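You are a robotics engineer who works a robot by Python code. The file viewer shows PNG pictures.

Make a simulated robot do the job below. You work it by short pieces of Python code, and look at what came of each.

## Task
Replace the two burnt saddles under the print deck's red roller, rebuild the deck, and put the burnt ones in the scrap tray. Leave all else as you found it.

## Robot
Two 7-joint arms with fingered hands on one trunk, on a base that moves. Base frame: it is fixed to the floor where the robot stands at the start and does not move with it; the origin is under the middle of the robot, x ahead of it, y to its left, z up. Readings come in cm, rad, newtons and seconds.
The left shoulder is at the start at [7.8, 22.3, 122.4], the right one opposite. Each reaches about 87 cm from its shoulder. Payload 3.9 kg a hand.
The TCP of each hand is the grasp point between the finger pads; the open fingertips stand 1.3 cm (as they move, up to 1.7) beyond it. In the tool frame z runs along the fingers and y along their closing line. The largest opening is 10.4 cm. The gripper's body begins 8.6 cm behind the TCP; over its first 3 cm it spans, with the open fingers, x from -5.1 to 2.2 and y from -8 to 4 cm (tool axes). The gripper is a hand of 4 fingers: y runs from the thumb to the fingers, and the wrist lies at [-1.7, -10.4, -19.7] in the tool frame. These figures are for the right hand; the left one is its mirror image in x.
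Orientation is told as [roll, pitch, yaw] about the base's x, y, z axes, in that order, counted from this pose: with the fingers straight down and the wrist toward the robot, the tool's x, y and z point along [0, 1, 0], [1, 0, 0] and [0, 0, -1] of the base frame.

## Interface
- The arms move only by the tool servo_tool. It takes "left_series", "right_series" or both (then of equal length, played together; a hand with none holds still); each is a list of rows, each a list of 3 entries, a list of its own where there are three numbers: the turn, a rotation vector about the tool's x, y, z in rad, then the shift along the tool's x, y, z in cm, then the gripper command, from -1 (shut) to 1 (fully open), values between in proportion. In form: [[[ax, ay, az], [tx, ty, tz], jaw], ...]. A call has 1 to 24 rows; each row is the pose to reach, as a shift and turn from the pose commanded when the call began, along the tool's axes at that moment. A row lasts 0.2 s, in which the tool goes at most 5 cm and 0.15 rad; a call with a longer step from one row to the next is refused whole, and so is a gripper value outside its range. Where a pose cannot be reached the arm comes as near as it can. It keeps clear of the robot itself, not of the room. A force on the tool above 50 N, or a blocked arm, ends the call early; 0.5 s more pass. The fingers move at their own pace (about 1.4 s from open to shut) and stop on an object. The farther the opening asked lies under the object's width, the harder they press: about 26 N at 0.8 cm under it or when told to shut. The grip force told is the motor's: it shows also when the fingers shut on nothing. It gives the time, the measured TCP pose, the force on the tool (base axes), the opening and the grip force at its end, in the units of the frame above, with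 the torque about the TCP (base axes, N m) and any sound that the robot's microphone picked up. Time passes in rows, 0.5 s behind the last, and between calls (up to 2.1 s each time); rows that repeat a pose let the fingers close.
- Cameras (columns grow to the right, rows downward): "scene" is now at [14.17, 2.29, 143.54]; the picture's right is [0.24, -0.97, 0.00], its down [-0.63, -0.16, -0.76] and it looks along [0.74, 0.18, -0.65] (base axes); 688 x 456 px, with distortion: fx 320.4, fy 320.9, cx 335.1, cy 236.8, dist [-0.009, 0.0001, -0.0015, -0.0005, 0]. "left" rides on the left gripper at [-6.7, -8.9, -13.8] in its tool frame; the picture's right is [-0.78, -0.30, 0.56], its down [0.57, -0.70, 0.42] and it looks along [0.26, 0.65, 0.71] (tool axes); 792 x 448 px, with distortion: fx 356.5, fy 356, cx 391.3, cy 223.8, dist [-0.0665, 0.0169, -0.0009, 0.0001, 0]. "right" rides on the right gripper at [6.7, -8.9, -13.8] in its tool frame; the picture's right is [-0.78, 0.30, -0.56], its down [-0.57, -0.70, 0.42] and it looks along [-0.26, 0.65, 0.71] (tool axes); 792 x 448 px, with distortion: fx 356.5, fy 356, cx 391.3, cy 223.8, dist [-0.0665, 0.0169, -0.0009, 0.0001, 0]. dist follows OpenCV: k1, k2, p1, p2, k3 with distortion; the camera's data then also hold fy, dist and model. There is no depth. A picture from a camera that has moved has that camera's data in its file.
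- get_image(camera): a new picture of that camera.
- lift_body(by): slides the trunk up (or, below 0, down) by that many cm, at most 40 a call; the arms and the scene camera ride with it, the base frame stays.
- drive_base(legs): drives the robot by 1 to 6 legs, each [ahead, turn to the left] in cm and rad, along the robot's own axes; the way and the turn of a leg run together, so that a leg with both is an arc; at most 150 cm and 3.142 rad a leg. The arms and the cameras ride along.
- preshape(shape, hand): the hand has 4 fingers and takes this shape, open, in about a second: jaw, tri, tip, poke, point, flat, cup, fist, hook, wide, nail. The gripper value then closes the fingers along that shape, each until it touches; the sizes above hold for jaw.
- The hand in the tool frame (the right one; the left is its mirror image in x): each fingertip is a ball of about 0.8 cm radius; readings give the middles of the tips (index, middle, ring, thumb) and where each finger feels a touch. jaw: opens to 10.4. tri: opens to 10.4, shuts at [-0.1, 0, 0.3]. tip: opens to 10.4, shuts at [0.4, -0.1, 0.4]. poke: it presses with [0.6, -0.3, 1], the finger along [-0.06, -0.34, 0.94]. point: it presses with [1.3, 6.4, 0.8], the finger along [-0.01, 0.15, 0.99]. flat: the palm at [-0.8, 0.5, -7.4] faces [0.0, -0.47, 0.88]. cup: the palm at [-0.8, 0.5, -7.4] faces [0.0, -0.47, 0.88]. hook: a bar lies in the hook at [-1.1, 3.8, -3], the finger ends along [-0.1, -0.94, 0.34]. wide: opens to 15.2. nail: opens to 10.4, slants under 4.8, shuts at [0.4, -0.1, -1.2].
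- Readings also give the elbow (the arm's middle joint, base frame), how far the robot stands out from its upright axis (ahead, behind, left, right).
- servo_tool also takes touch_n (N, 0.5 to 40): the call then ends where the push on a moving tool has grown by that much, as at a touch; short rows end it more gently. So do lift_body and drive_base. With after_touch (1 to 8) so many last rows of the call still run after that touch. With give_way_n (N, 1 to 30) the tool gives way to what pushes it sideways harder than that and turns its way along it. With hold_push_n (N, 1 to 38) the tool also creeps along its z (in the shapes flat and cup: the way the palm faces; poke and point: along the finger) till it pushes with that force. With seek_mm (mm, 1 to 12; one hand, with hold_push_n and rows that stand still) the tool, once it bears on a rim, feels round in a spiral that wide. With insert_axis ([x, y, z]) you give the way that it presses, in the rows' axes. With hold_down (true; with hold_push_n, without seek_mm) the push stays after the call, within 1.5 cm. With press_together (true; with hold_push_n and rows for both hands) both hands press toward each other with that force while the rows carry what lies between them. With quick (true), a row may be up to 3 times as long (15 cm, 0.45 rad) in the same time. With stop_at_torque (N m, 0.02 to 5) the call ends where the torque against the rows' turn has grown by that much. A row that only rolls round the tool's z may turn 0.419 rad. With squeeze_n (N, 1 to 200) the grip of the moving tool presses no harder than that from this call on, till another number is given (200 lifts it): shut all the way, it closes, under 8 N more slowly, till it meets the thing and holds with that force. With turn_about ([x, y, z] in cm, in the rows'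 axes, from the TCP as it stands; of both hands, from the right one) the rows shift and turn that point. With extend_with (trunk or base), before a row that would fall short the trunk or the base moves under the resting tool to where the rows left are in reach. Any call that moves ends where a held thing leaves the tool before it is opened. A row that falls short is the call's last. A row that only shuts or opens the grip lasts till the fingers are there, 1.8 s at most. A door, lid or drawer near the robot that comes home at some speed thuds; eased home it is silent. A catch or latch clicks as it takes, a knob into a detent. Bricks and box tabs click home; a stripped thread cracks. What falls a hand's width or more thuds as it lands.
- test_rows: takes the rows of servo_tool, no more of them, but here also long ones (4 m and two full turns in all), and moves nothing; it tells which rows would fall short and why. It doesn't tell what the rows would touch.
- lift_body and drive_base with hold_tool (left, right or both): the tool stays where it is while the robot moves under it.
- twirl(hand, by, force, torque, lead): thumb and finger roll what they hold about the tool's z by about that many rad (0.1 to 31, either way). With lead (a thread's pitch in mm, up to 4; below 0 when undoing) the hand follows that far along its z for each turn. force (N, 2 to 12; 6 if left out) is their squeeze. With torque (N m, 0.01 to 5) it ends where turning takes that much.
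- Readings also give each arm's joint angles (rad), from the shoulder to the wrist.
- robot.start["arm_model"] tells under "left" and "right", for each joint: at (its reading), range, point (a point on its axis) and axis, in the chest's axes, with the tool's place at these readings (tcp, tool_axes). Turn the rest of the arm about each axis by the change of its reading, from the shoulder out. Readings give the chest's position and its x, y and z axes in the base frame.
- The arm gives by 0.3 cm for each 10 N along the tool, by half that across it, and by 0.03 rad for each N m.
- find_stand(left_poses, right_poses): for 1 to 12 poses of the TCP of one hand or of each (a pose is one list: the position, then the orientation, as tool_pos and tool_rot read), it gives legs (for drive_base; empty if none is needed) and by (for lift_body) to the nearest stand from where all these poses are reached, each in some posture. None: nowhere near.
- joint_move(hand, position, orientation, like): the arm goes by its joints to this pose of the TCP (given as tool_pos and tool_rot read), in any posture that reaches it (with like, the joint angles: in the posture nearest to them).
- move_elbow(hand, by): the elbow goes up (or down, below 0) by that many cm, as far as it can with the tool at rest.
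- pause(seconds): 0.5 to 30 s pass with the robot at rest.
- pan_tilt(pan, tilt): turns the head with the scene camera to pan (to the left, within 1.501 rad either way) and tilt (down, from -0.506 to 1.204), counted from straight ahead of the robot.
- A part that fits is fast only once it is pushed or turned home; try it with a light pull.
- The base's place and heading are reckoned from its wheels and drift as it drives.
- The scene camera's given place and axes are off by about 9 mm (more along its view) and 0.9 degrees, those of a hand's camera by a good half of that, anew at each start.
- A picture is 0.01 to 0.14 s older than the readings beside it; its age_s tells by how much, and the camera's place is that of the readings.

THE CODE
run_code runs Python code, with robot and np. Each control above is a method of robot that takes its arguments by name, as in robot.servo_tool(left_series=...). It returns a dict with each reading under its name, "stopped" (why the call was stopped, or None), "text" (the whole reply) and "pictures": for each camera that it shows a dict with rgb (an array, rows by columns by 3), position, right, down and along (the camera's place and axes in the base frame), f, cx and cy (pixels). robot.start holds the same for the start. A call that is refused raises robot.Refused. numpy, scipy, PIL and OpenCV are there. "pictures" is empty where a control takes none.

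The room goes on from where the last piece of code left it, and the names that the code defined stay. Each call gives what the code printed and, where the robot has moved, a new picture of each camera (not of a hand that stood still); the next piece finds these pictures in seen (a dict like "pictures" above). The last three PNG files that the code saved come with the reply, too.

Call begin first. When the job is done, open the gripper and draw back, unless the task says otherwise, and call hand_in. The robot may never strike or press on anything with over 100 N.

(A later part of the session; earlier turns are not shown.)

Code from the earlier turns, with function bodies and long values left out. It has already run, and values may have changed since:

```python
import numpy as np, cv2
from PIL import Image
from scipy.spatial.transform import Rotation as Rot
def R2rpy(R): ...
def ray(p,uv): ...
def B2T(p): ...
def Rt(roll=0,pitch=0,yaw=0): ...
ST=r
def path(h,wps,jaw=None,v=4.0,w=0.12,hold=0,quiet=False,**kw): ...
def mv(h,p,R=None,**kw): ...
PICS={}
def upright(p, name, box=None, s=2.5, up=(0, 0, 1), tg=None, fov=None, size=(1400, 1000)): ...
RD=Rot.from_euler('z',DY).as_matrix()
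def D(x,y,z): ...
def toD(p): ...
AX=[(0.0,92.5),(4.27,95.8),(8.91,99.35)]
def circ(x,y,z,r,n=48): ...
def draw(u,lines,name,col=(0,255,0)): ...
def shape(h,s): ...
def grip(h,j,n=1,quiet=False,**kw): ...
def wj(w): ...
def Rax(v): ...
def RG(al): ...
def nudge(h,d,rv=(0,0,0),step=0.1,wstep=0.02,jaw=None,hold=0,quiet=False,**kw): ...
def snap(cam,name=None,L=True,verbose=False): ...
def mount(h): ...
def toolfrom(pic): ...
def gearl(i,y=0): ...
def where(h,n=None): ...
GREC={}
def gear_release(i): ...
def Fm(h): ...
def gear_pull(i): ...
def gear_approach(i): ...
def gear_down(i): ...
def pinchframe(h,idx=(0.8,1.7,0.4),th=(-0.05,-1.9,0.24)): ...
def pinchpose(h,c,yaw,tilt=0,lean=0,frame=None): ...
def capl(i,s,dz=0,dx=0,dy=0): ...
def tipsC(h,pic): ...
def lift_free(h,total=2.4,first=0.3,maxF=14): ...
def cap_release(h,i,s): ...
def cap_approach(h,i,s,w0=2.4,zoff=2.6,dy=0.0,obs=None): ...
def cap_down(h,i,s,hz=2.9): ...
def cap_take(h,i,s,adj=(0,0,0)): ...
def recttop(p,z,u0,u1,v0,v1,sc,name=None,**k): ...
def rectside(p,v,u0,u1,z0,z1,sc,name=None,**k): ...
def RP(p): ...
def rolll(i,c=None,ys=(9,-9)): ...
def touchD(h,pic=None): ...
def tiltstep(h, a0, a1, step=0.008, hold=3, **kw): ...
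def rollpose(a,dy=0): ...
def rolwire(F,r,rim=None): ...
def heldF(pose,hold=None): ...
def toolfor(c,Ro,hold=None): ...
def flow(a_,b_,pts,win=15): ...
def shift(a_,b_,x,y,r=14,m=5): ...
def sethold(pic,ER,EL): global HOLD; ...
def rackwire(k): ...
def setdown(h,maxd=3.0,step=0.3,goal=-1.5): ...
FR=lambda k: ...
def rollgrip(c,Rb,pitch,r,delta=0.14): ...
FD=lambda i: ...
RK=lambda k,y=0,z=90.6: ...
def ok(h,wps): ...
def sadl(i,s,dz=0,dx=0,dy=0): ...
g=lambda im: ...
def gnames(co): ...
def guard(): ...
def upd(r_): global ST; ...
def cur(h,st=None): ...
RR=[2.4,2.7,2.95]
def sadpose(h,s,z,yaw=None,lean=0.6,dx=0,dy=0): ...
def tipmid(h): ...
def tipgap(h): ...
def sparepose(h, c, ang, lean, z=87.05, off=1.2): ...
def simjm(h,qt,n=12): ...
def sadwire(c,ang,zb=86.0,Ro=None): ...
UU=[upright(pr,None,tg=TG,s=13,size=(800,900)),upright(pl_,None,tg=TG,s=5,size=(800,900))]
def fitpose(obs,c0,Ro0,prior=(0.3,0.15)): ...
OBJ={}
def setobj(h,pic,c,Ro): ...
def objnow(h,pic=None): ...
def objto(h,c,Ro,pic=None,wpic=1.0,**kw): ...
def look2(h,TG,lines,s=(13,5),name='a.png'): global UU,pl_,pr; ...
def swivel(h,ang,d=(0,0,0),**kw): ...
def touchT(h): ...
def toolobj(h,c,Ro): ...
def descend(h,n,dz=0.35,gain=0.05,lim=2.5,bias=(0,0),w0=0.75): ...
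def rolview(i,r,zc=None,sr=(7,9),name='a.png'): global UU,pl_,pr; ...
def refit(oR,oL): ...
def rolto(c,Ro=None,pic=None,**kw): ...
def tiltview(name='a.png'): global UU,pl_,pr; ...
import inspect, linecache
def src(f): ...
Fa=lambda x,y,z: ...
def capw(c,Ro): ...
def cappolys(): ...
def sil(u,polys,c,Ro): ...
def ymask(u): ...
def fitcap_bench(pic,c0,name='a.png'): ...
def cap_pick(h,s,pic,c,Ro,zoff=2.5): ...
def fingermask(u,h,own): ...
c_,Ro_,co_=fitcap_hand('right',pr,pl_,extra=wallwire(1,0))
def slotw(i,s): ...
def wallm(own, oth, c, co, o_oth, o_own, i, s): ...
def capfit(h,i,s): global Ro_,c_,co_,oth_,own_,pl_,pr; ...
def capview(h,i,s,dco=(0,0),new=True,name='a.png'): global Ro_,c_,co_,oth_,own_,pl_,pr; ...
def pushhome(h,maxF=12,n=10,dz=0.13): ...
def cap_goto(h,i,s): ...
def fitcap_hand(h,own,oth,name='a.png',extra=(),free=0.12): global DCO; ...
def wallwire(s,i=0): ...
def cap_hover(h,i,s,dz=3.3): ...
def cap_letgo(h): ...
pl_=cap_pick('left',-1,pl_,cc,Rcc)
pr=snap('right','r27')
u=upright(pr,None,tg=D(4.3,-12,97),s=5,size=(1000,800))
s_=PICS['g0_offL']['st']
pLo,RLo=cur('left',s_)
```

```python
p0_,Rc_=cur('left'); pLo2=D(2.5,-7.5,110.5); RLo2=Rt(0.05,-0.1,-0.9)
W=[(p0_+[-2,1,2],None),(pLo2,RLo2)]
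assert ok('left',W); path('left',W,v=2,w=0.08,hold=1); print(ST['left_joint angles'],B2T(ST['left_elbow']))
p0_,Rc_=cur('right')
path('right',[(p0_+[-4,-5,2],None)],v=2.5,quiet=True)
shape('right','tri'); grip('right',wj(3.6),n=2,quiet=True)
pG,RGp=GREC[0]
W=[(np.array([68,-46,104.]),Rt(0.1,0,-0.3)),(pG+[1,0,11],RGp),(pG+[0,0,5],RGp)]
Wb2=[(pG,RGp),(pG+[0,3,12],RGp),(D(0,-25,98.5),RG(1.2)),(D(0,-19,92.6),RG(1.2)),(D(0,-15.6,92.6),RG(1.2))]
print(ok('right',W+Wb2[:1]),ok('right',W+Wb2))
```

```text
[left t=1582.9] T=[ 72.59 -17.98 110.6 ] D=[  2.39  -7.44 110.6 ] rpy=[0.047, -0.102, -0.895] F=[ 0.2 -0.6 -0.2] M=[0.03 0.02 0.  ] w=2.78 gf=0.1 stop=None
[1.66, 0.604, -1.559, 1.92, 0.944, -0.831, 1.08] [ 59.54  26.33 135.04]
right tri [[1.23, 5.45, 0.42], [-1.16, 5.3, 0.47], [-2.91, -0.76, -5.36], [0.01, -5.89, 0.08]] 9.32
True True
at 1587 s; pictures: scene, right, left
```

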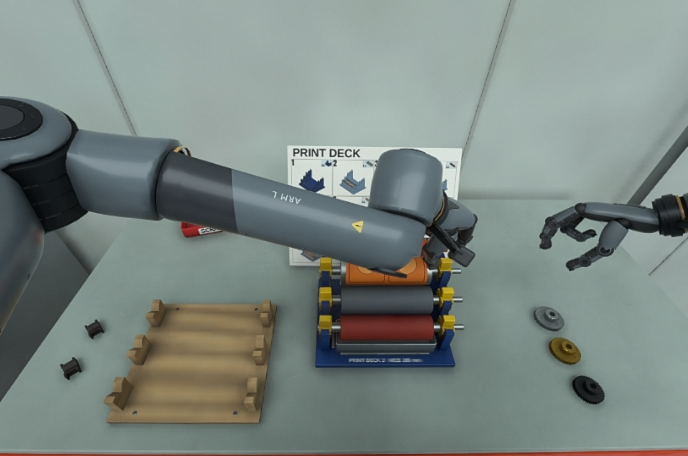

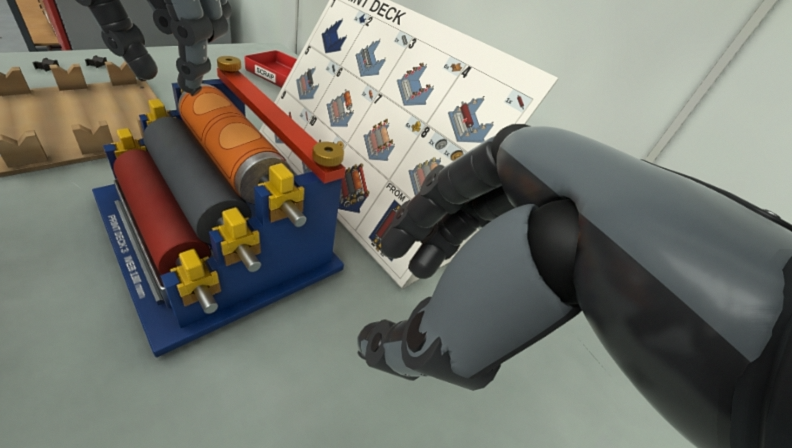

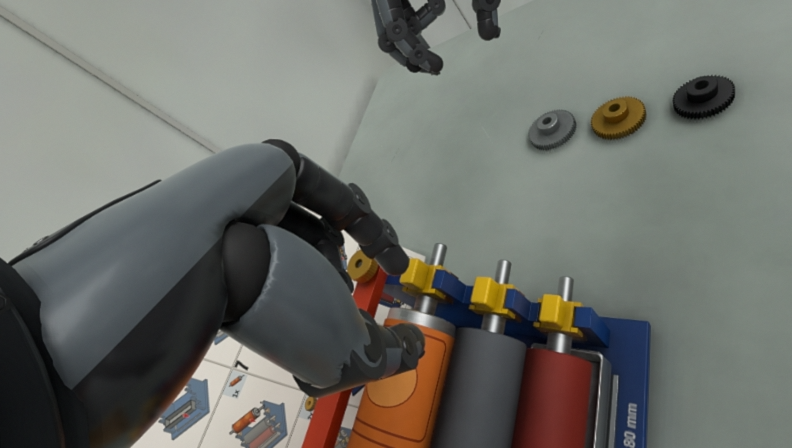

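```python
path('right',W,v=2.5,w=0.1,hold=2); print(ST['right_joint angles'],B2T(ST['right_elbow']))
def gearw(c,Ro,i):
    # c: middle of the hub's outer face; Ro's z points from the hub into the disc
    t_=np.linspace(0,2*np.pi,48); F_=lambda r,z: c+np.c_[r*np.cos(t_),r*np.sin(t_),0*t_+z]@Ro.T
    return [F_(.62,0),F_(1.22,0),F_(1.22,1.3),F_(RR[i]+.12,1.3),F_(RR[i]+.12,2.3)]
def gearbench(i,pic,c):
    u=upright(pic,None,tg=c,s=5,size=(700,700)); return u,draw(u,gearw(c,Rt(),i),'a.png')
pr=snap('right'); cg=np.r_[pG[:2],88.3]
ug,I1=gearbench(0,pr,cg); _,I2=gearbench(0,PICS['g0_lies'],cg)
Image.fromarray(np.hstack([I1,I2])).save('a.png')
```

```text
[right t=1592.2] T=[ 59.91 -48.86  93.29] D=[-10.54 -38.21  93.29] rpy=[-0.002, 0.002, -1.193] F=[ 0.   1.2 -0.8] Fm=[ 0.87  0.25 -0.12] M=[ 0.01  0.01 -0.01] w=3.58 gf=0.1 stop=None
[-0.34, 0.431, 0.141, 2.159, -0.113, -1.583, 1.141] [ 21.69 -34.55 103.43]
at 1592 s; pictures: scene, right, a.png
```

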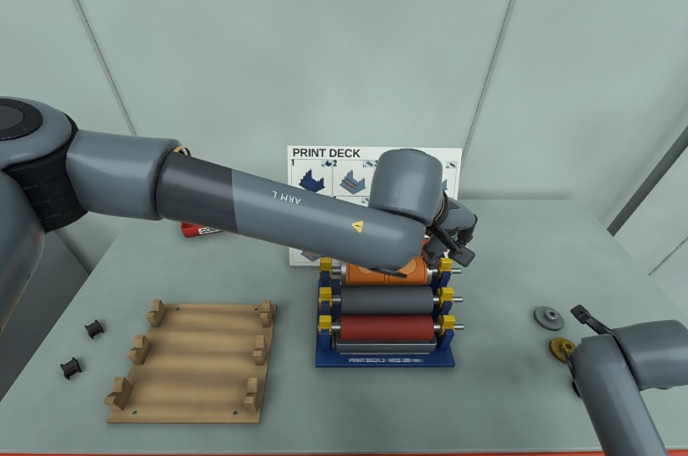

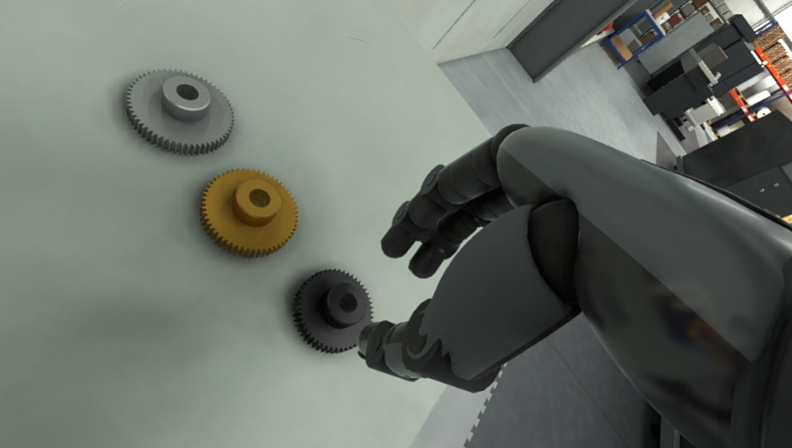

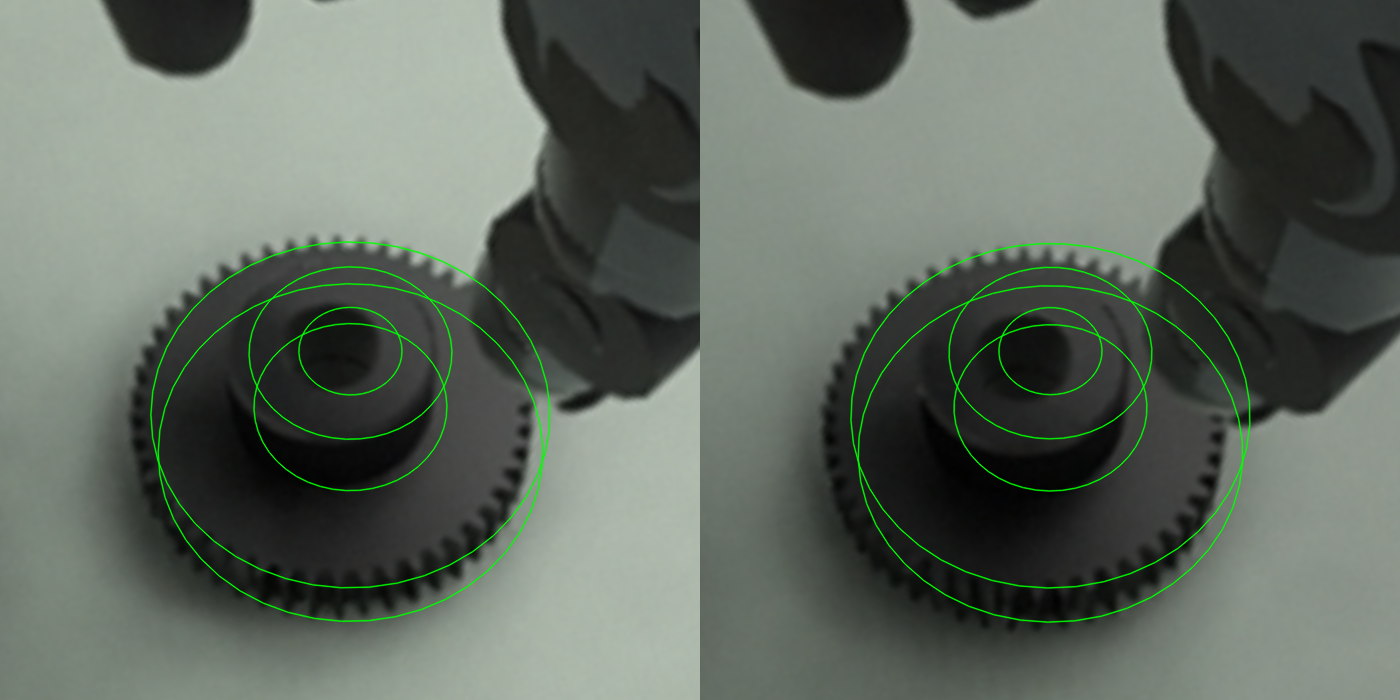

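```python
def hitz(u,uv,z):
    o_,d_=ray(u,uv); return o_+d_*(z-o_[2])/d_[2]
def gear_pick(i,pic,c):
    R=GREC[i][1]; R=Rt(0,0,-1.2); p=np.r_[c[:2],88.32]-R@np.array([0.03,0.1,0])
    pc,Rc=toolfrom(pic); e=RD.T@(p-pc); rv=RD.T@Rot.from_matrix(R@Rc.T).as_rotvec(); print('e',e,rv)
    nudge('right',e+[0,0,1.6],rv=rv,step=0.4,touch_n=3,quiet=True); assert not ST['stopped']
    nudge('right',(0,0,-1.6),step=0.12,touch_n=2.5,hold=2); 
    pic=snap('right'); e=p-toolfrom(pic)[0]; print('err',e,ST.get('right_touch'))
    if np.abs(e).max()>0.1: nudge('right',RD.T@(e*0.7),step=0.06,hold=2,touch_n=2.5,quiet=True)
    grip('right',-1,n=7,squeeze_n=7,quiet=True); grip('right',-1,n=4,squeeze_n=17); print(ST.get('right_touch'))
    pic=snap('right'); setobj('right',pic,c,R)
    nudge('right',(0,0,3),step=0.3,hold=3); print(ST['right_fingertips'])
    pic2=snap('right'); c2,R2=objnow('right',pic2)
    U_=[upright(pic,None,tg=c,s=6,size=(700,700)),upright(pic2,None,tg=c2,s=6,size=(700,700))]
    for u in U_: u['rgb']=np.uint8(255*(u['rgb']/255)**0.6)
    Image.fromarray(np.hstack([draw(U_[0],gearw(c,R,i),'a.png'),draw(U_[1],gearw(c2,R2,i),'a.png')])).save('a.png'); return pic2,U_
cg=hitz(ug,(332,346),88.3); print(cg)
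pr,UG=gear_pick(0,pr,cg)
```

```text
[ 60.25 -49.09  88.3 ]
e [ 0.44 -0.22 -4.89] [-0.   -0.   -0.01]
[right t=1597.8] T=[ 60.42 -49.3   88.29] D=[-10.04 -38.65  88.29] rpy=[-0.003, -0.004, -1.197] F=[-0.2 -0.1 -0.2] Fm=[-0.13  0.37 -0.01] M=[0.   0.04 0.01] w=3.58 gf=0.1 stop=None
err [-0.29  0.04  0.  ] None
[right t=1602.6] T=[ 60.24 -49.17  88.29] D=[-10.22 -38.53  88.29] rpy=[-0.003, -0.004, -1.197] F=[ 0.2 -0.9 -0.3] Fm=[0.12 0.12 0.5 ] M=[-0.01  0.01  0.01] w=1.6 gf=16.5 stop=None
   tips [[0.79, 1.49, 0.37], [-1.08, 1.4, 0.4], [-3.08, -0.54, -6.41], [-0.06, -1.89, 0.29]]
[[0.68, 1.18, 0.44], [-0.87, 1.04, 0.43], None, [-0.08, -1.32, 0.32]]
[right t=1605.3] T=[ 60.1  -49.33  91.44] D=[-10.36 -38.68  91.44] rpy=[-0.003, -0.004, -1.197] F=[-0.6 -0.3 -0.6] Fm=[-0.28  0.07 -0.11] M=[-0.03 -0.    0.01] w=1.6 gf=16.2 stop=None
[[0.78, 1.56, 0.34], [-1.08, 1.4, 0.4], [-3.08, -0.54, -6.41], [-0.01, -1.85, 0.31]]
at 1605 s; pictures: scene, right, a.png
```

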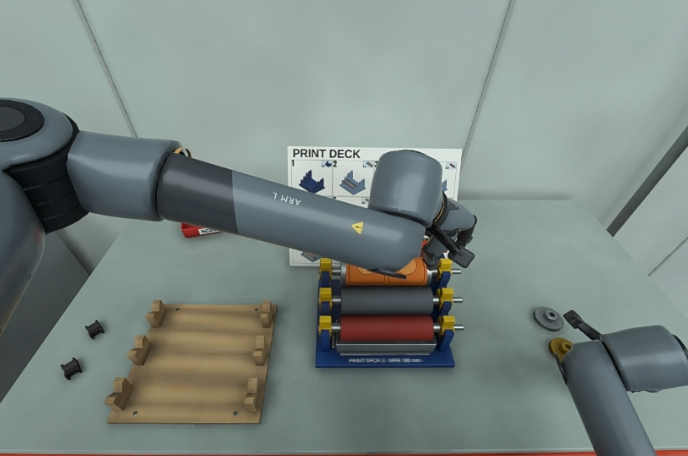

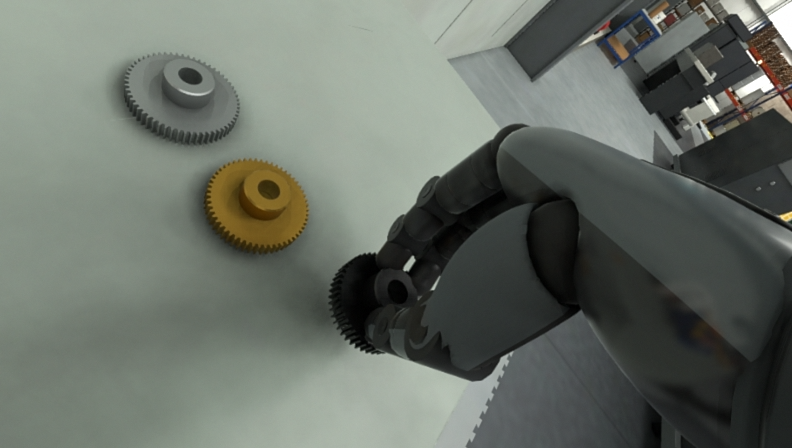

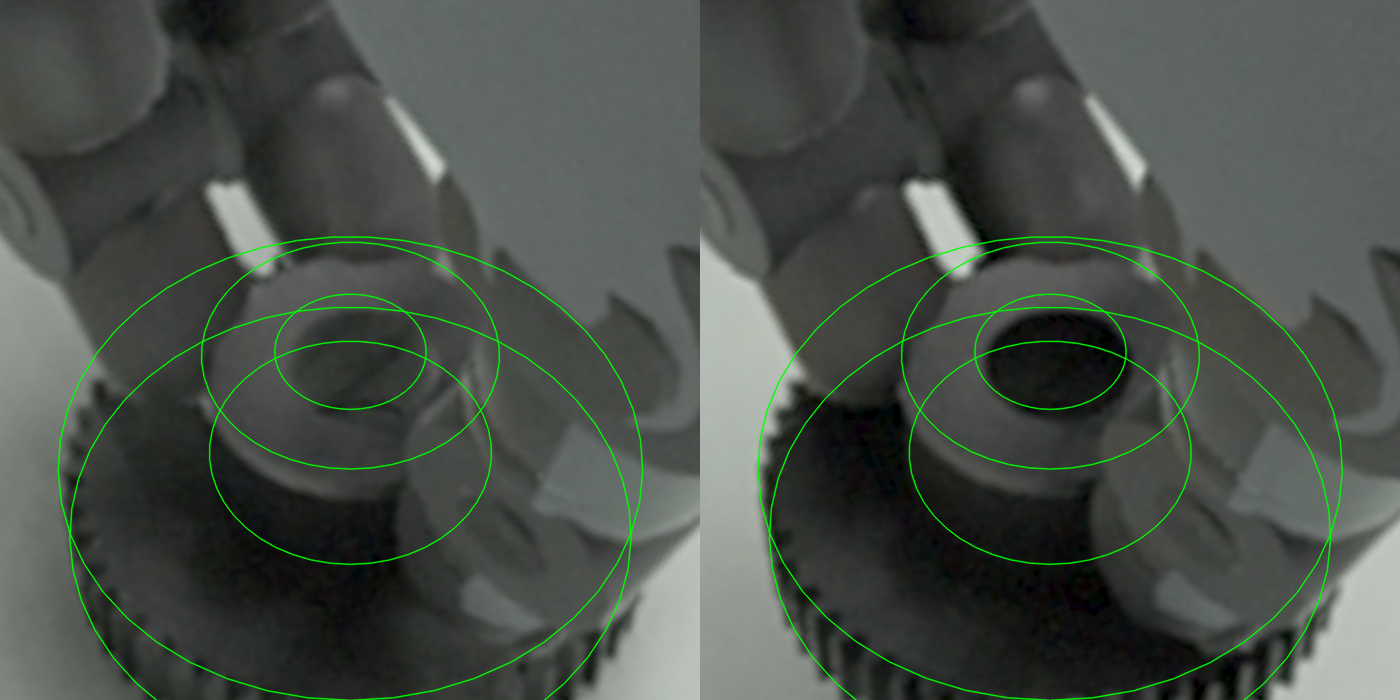

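```python
def gear_refit(pic,u,uv):
    c2,R2=objnow('right',pic); o_,d_=ray(u,uv); c3=o_+d_*((c2-o_)@R2[:,2])/(d_@R2[:,2]); setobj('right',pic,c3,R2); print('hub in tool',OBJ['right'][0])
gear_refit(pr,UG[1],(360,366))
def gearview(i,name='a.png'):
    global pr,pl_,c_,Ro_,UU
    pr=snap('right'); pl_=snap('left'); c_,Ro_=objnow('right',pr); x,z=AX[i]
    print('hub',toD(c_),'axis',(RD.T@Ro_[:,2]).round(3).tolist(),'bore mouth',toD(c_+2.3*Ro_[:,2]),pr.get('loc'),pl_.get('loc'))
    tg=(c_+D(x,-14.5,z))/2; L=gearw(c_,Ro_,i)+[circ(x,-15.75,z,.6),circ(x,-13.2,z,.6)]
    UU=[upright(pic,None,tg=tg,s=np.linalg.norm(tg-pic['position'])*85/356,size=(800,800)) for pic in (pl_,pr)]
    for u in UU: u['rgb']=np.uint8(255*(u['rgb']/255)**0.7)
    Image.fromarray(np.hstack([draw(u,L,name) for u in UU])).save(name); Image.fromarray(np.hstack([u['rgb'] for u in UU])).save('b.png')
def gear_front(i):
    x,z=AX[i]; p0_,_=cur('right'); pH,RH=toolobj('right',D(x,-20.0,z),RG(1.2))
    W=[(np.r_[p0_[:2]+[1,2],101],None),(pH+RD@np.array([0,-6,max(6,102-z)]),RH),(pH+RD@np.array([0,-1.5,2]),RH)]
    assert ok('right',W+[(pH,RH),(pH+RD@np.array([0,4.5,0]),RH)]); path('right',W,v=2.2,w=0.08,hold=1)
    print(ST['right_joint angles'],B2T(ST['right_elbow']),ST['right_fingertips'])
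    mv('right',pH,RH,v=0.4,hold=3,touch_n=4); gearview(i)
gear_front(0)
```

```text
hub in tool [-0.05 -0.16  0.11]
[right t=1611.9] T=[ 70.42 -32.17  94.37] D=[  0.11 -21.62  94.37] rpy=[1.562, 1.203, -0.0] F=[-0.4 -1.4  0.3] M=[ 0.   -0.02  0.  ] w=1.45 gf=17.0 stop=None
[0.021, 0.592, 0.272, 1.569, 1.545, -1.642, 1.274] [ 32.3  -39.01 105.41] [[0.78, 1.56, 0.34], [-1.11, 1.42, 0.48], [-3.08, -0.54, -6.41], [0.02, -1.83, 0.27]]
[right t=1614.2] T=[ 70.62 -30.75  92.19] D=[  0.32 -20.2   92.19] rpy=[1.556, 1.194, -0.002] F=[-0.8  0.2 -0.1] Fm=[ 0.    0.05 -0.32] M=[-0.02 -0.05  0.  ] w=1.46 gf=17.4 stop=None
hub [  0.15 -20.12  92.34] axis [0.001, 1.0, -0.0] bore mouth [  0.15 -17.82  92.34] True True
at 1614 s; pictures: scene, right, a.png, b.png
```

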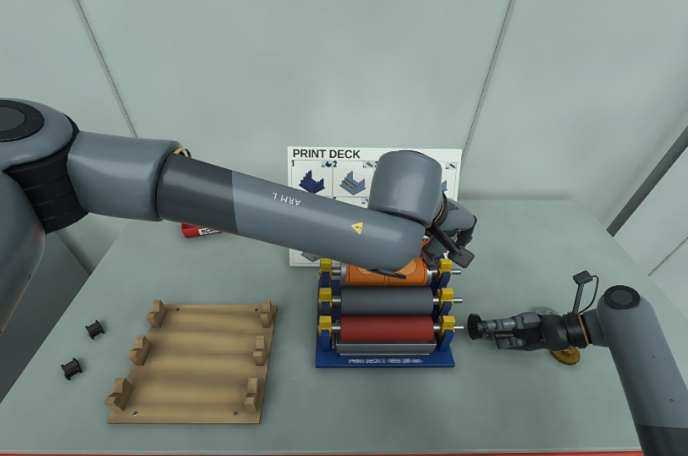

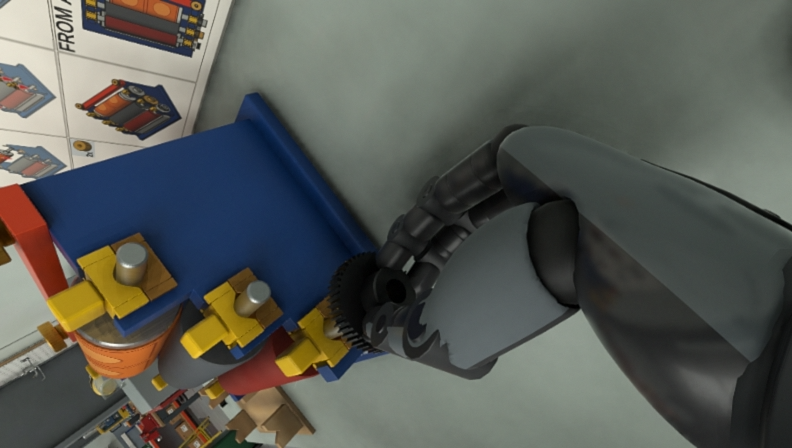

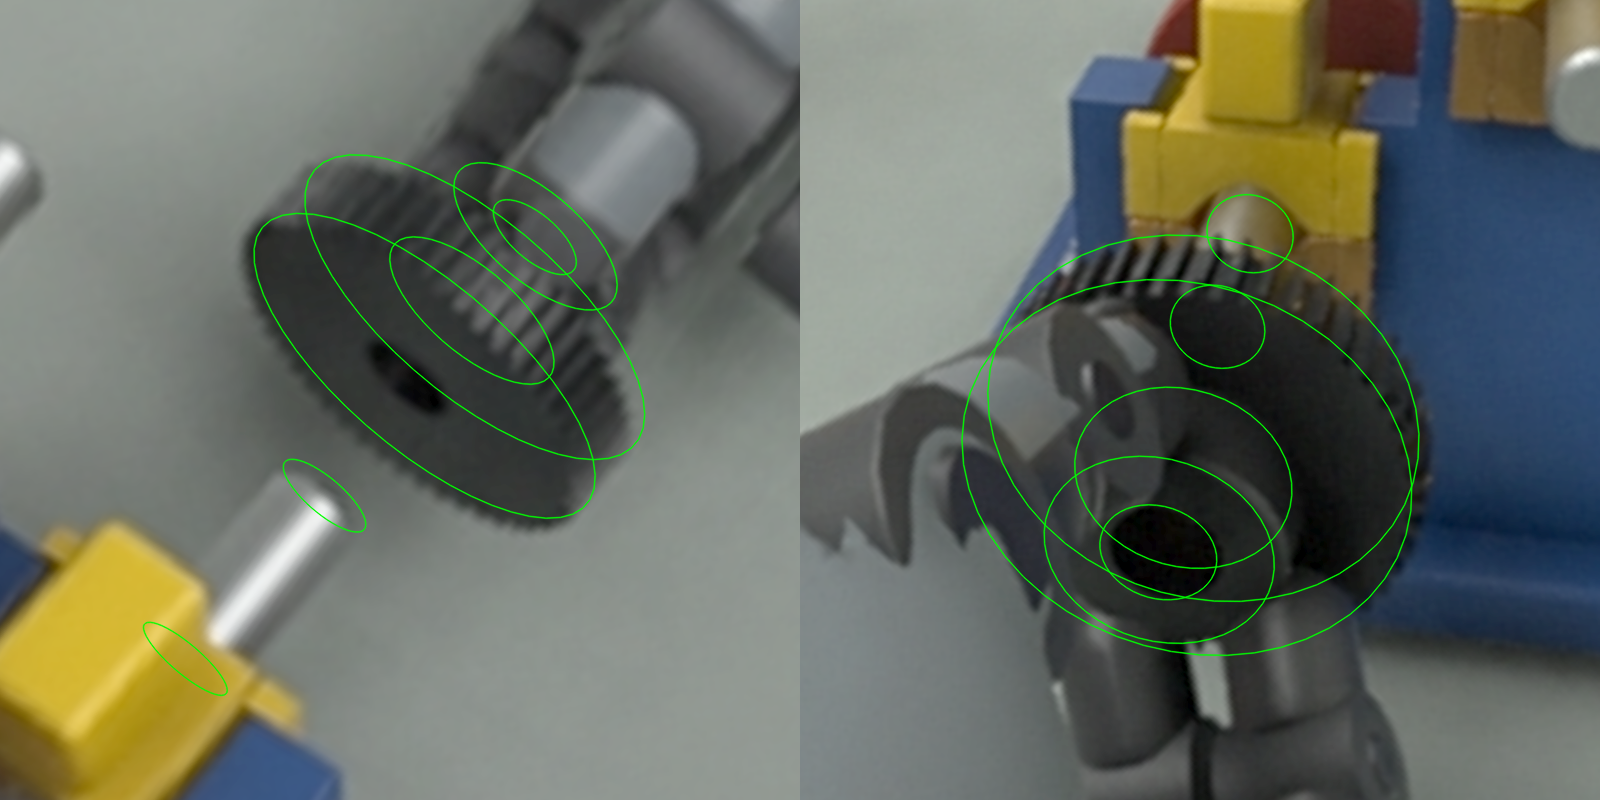

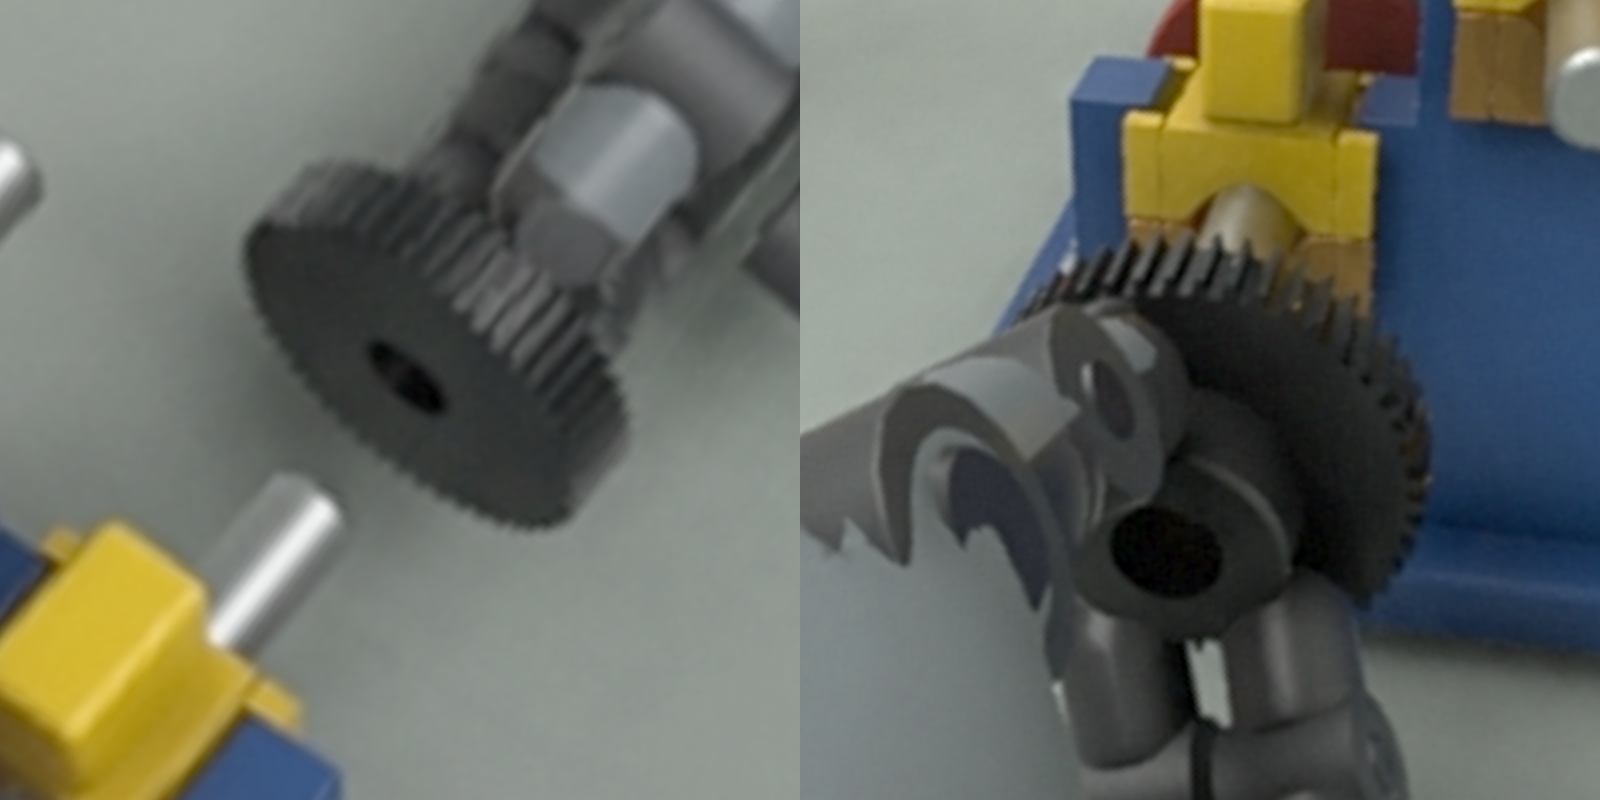

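```python
nudge('right',(-0.2,1.2,0.2),step=0.12,hold=3,touch_n=3)
gearview(0)
```

```text
[right t=1617.2] T=[ 70.37 -29.45  92.6 ] D=[  0.08 -18.9   92.6 ] rpy=[1.556, 1.194, -0.002] F=[-0.2 -0.1 -0.8] Fm=[ 0.23  0.17 -0.36] M=[-0.   -0.04 -0.01] w=1.35 gf=11.9 stop=None
hub [  0.02 -18.9   92.6 ] axis [0.001, 1.0, 0.0] bore mouth [  0.02 -16.6   92.6 ] True True
at 1617 s; pictures: scene, right, a.png, b.png
```

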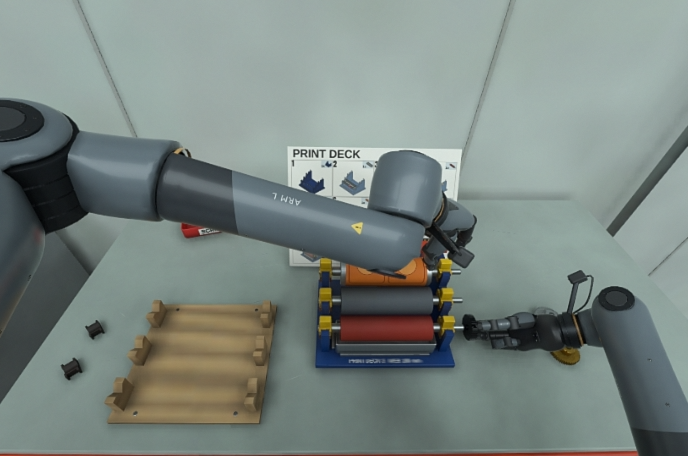

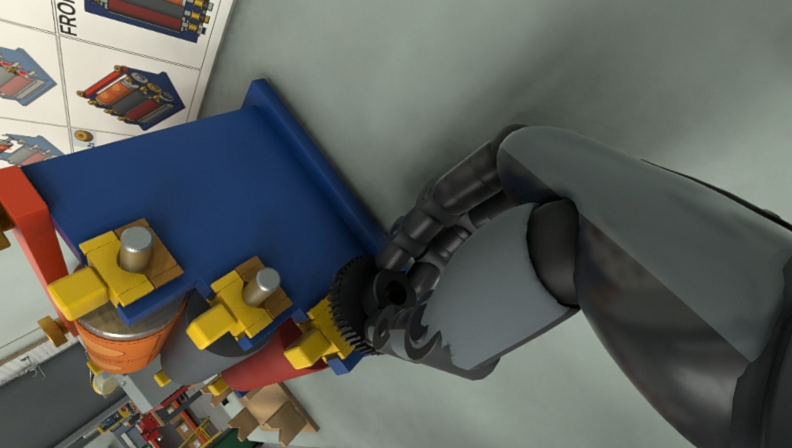

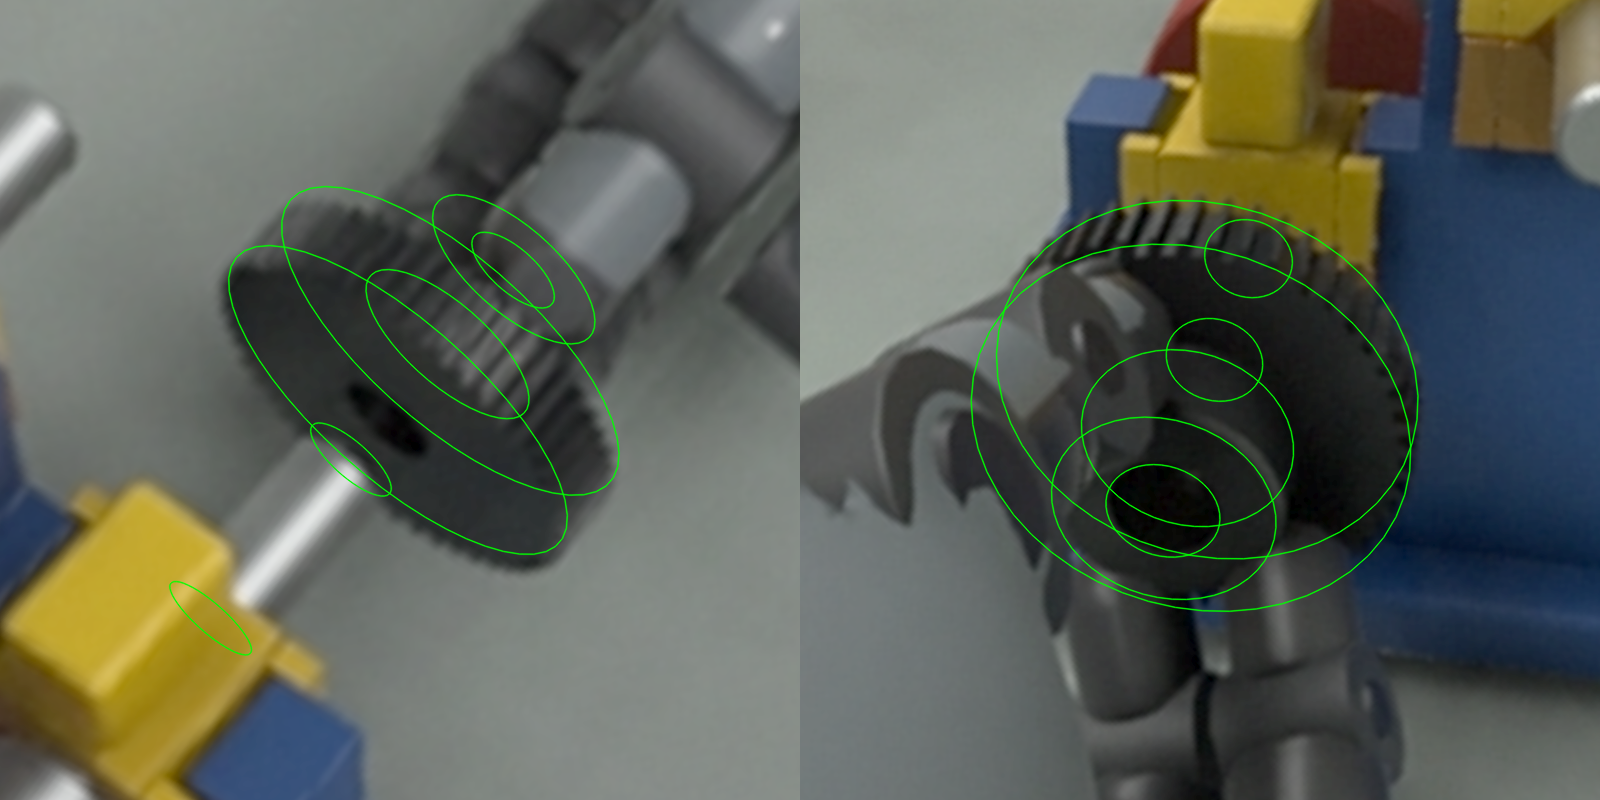

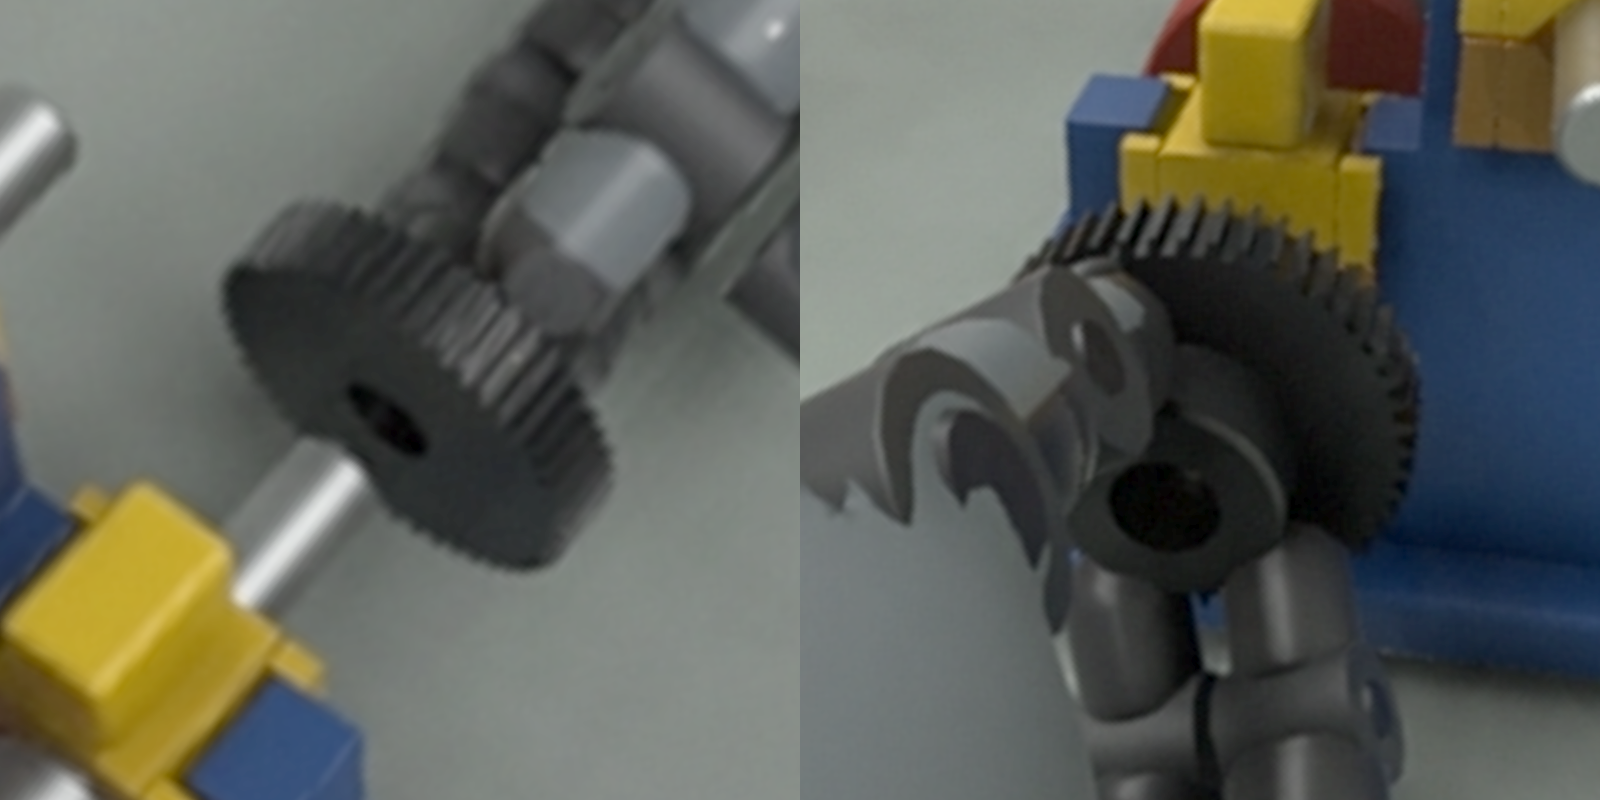

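```python
def feed(n,dy=0.3,lim=2.5,gain=0.04):
    for k in range(n):
        f_=Fm('right') if ST.get('right_mean force') else np.zeros(3); d_=np.clip(np.where(np.abs(f_)>0.9,f_*gain,0),-.08,.08)
        r_=nudge('right',(d_[0],dy,d_[2]),step=0.07,hold=3,touch_n=3,quiet=True); c,_=objnow('right')
        f_=Fm('right') if ST.get('right_mean force') else B2T(ST['right_ft_force'])
        print('hub',toD(c),'F',f_.round(2),ST['right_grip_force'],'STOP' if r_['stopped'] else '')
        if r_['stopped'] or -f_[1]>lim: return False
    return True
grip('right',-1,n=3,squeeze_n=18)
feed(6)
gearview(0)
```

```text
[right t=1617.9] T=[ 70.38 -29.46  92.6 ] D=[  0.09 -18.9   92.6 ] rpy=[1.556, 1.194, -0.002] F=[0.6 0.7 0.3] Fm=[-0.13  0.09 -0.46] M=[ 0.    0.01 -0.02] w=1.49 gf=13.0 stop=None
   tips [[0.74, 1.49, 0.43], [-1.11, 1.42, 0.48], [-3.08, -0.54, -6.41], [-0.04, -1.91, 0.32]]
hub [ -0.05 -18.53  92.69] F [-0.11 -0.01 -0.29] 12.5 
hub [ -0.04 -18.23  92.64] F [ 0.08  0.02 -0.56] 12.3 
hub [ -0.04 -17.87  92.68] F [-0.14 -0.15 -0.12] 12.3 
hub [ -0.03 -17.65  92.62] F [-0.2  -0.67  0.22] 12.0 
hub [ -0.08 -17.22  92.56] F [-0.28 -0.04 -0.31] 12.9 
hub [ -0.03 -16.97  92.67] F [-0.14  0.26 -0.31] 12.2 
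hub [ -0.02 -17.11  92.55] axis [-0.0, 1.0, -0.0] bore mouth [ -0.02 -14.81  92.55] True True
at 1629 s; pictures: scene, right, a.png, b.png
```

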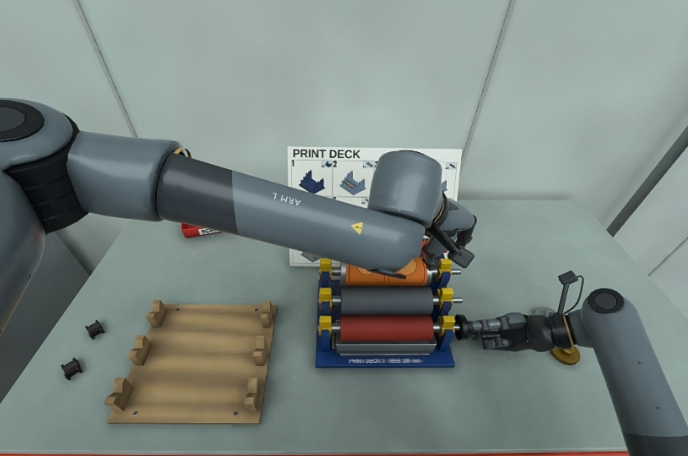

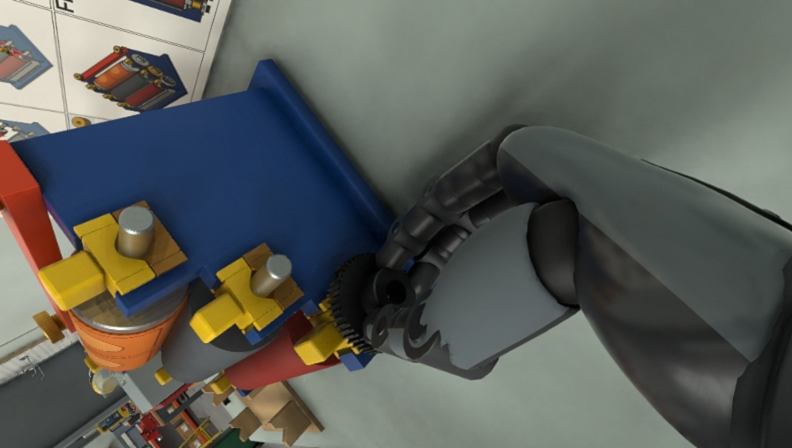

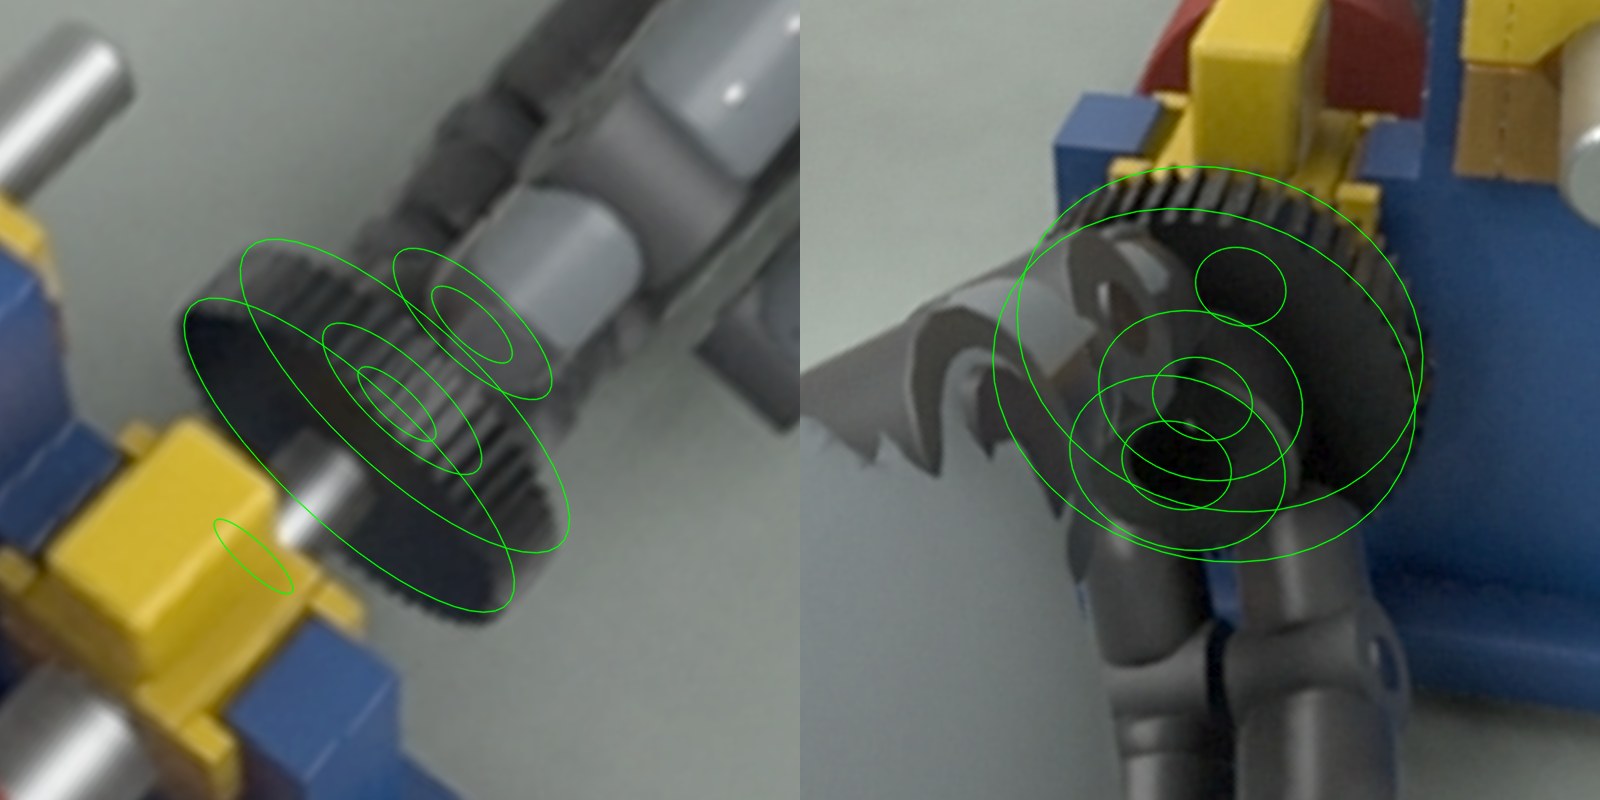

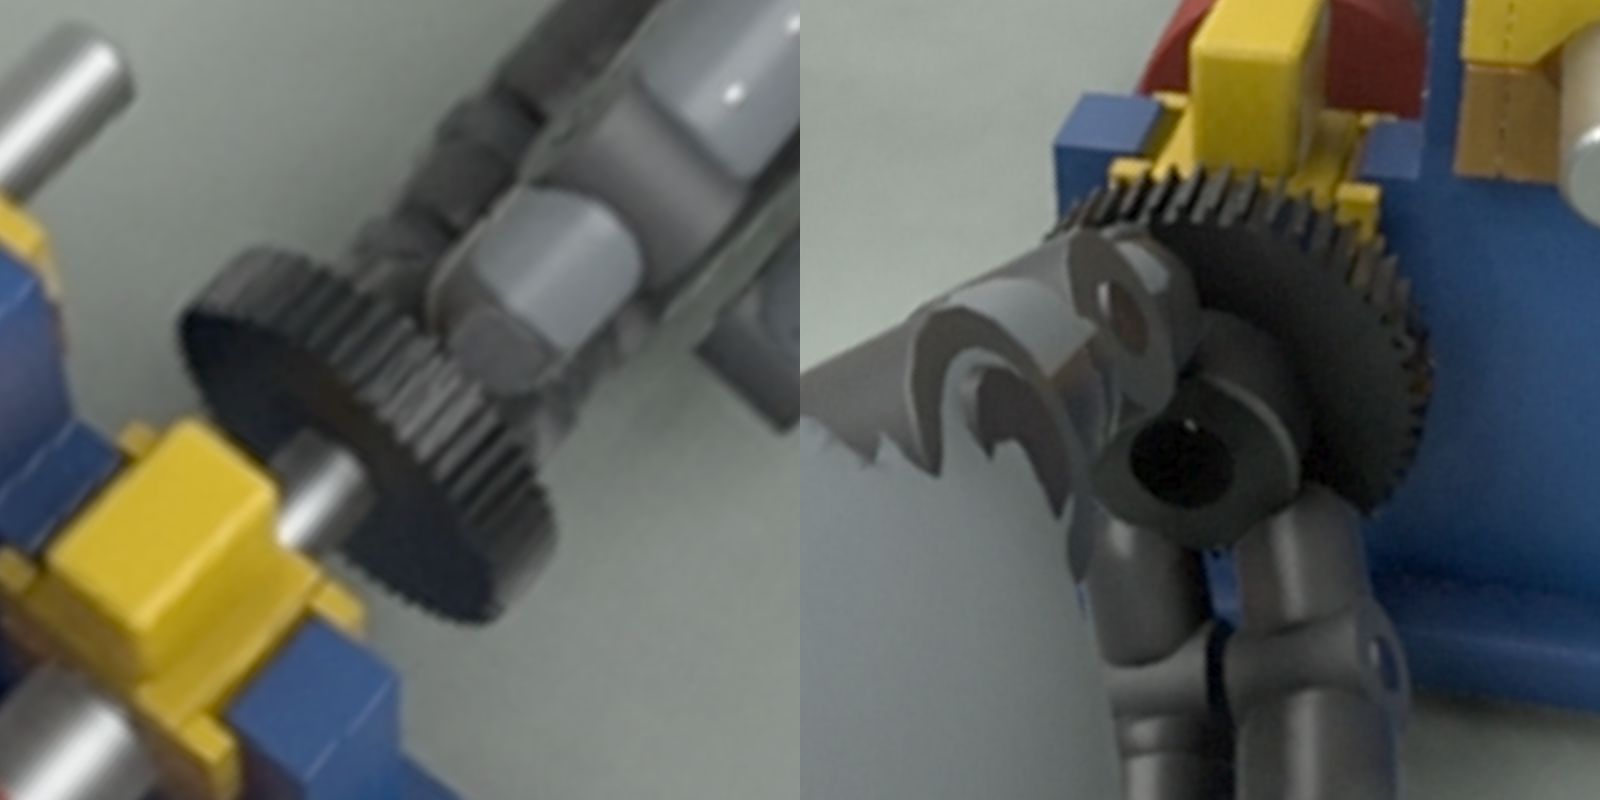

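```python
def gearhome(maxF=11,n=12,dy=0.13):
    heard=False
    for k in range(n):
        f_=Fm('right'); d_=np.clip(np.where(np.abs(f_)>1.0,f_*0.03,0),-.06,.06)
        r_=nudge('right',(d_[0],dy,d_[2]),step=0.06,hold=3,quiet=True); f_=Fm('right'); c,_=objnow('right')
        heard|='snap' in r_['text']
        print('hub',toD(c),'F',f_.round(1),ST['right_grip_force'])
        if -f_[1]>maxF or (heard and -f_[1]>5): break
    return heard
feed(3,dy=0.3)
print(gearhome())
gearview(0)
```

```text
hub [ -0.16 -16.8   92.59] F [-0.07 -0.57  0.3 ] 12.8 
hub [ -0.   -16.53  92.61] F [-0.06 -1.25  0.79] 12.9 
hub [ -0.02 -16.21  92.61] F [-0.19 -0.72  0.99] 12.7 
hub [ -0.18 -15.99  92.54] F [ 0.5 -1.3  0.8] 13.6
hub [ -0.15 -15.81  92.59] F [ 0.4 -1.   1.3] 14.6
hub [ -0.16 -15.65  92.7 ] F [-0.3  0.1 -0.5] 12.7
hub [  0.03 -15.58  92.65] F [-0.3 -0.3 -0.3] 13.0
   >> heard: snap
hub [  0.   -15.59  92.65] F [ 1.1 -2.9  1. ] 18.3
hub [  0.01 -15.58  92.65] F [-0.9 -5.   1.2] 17.8
hub [  0.01 -15.56  92.65] F [-0.7 -6.2  1.8] 18.0
True
hub [ -0.   -15.61  92.68] axis [0.002, 1.0, -0.001] bore mouth [  0.   -13.31  92.68] None True
at 1643 s; pictures: scene, right, a.png, b.png
```

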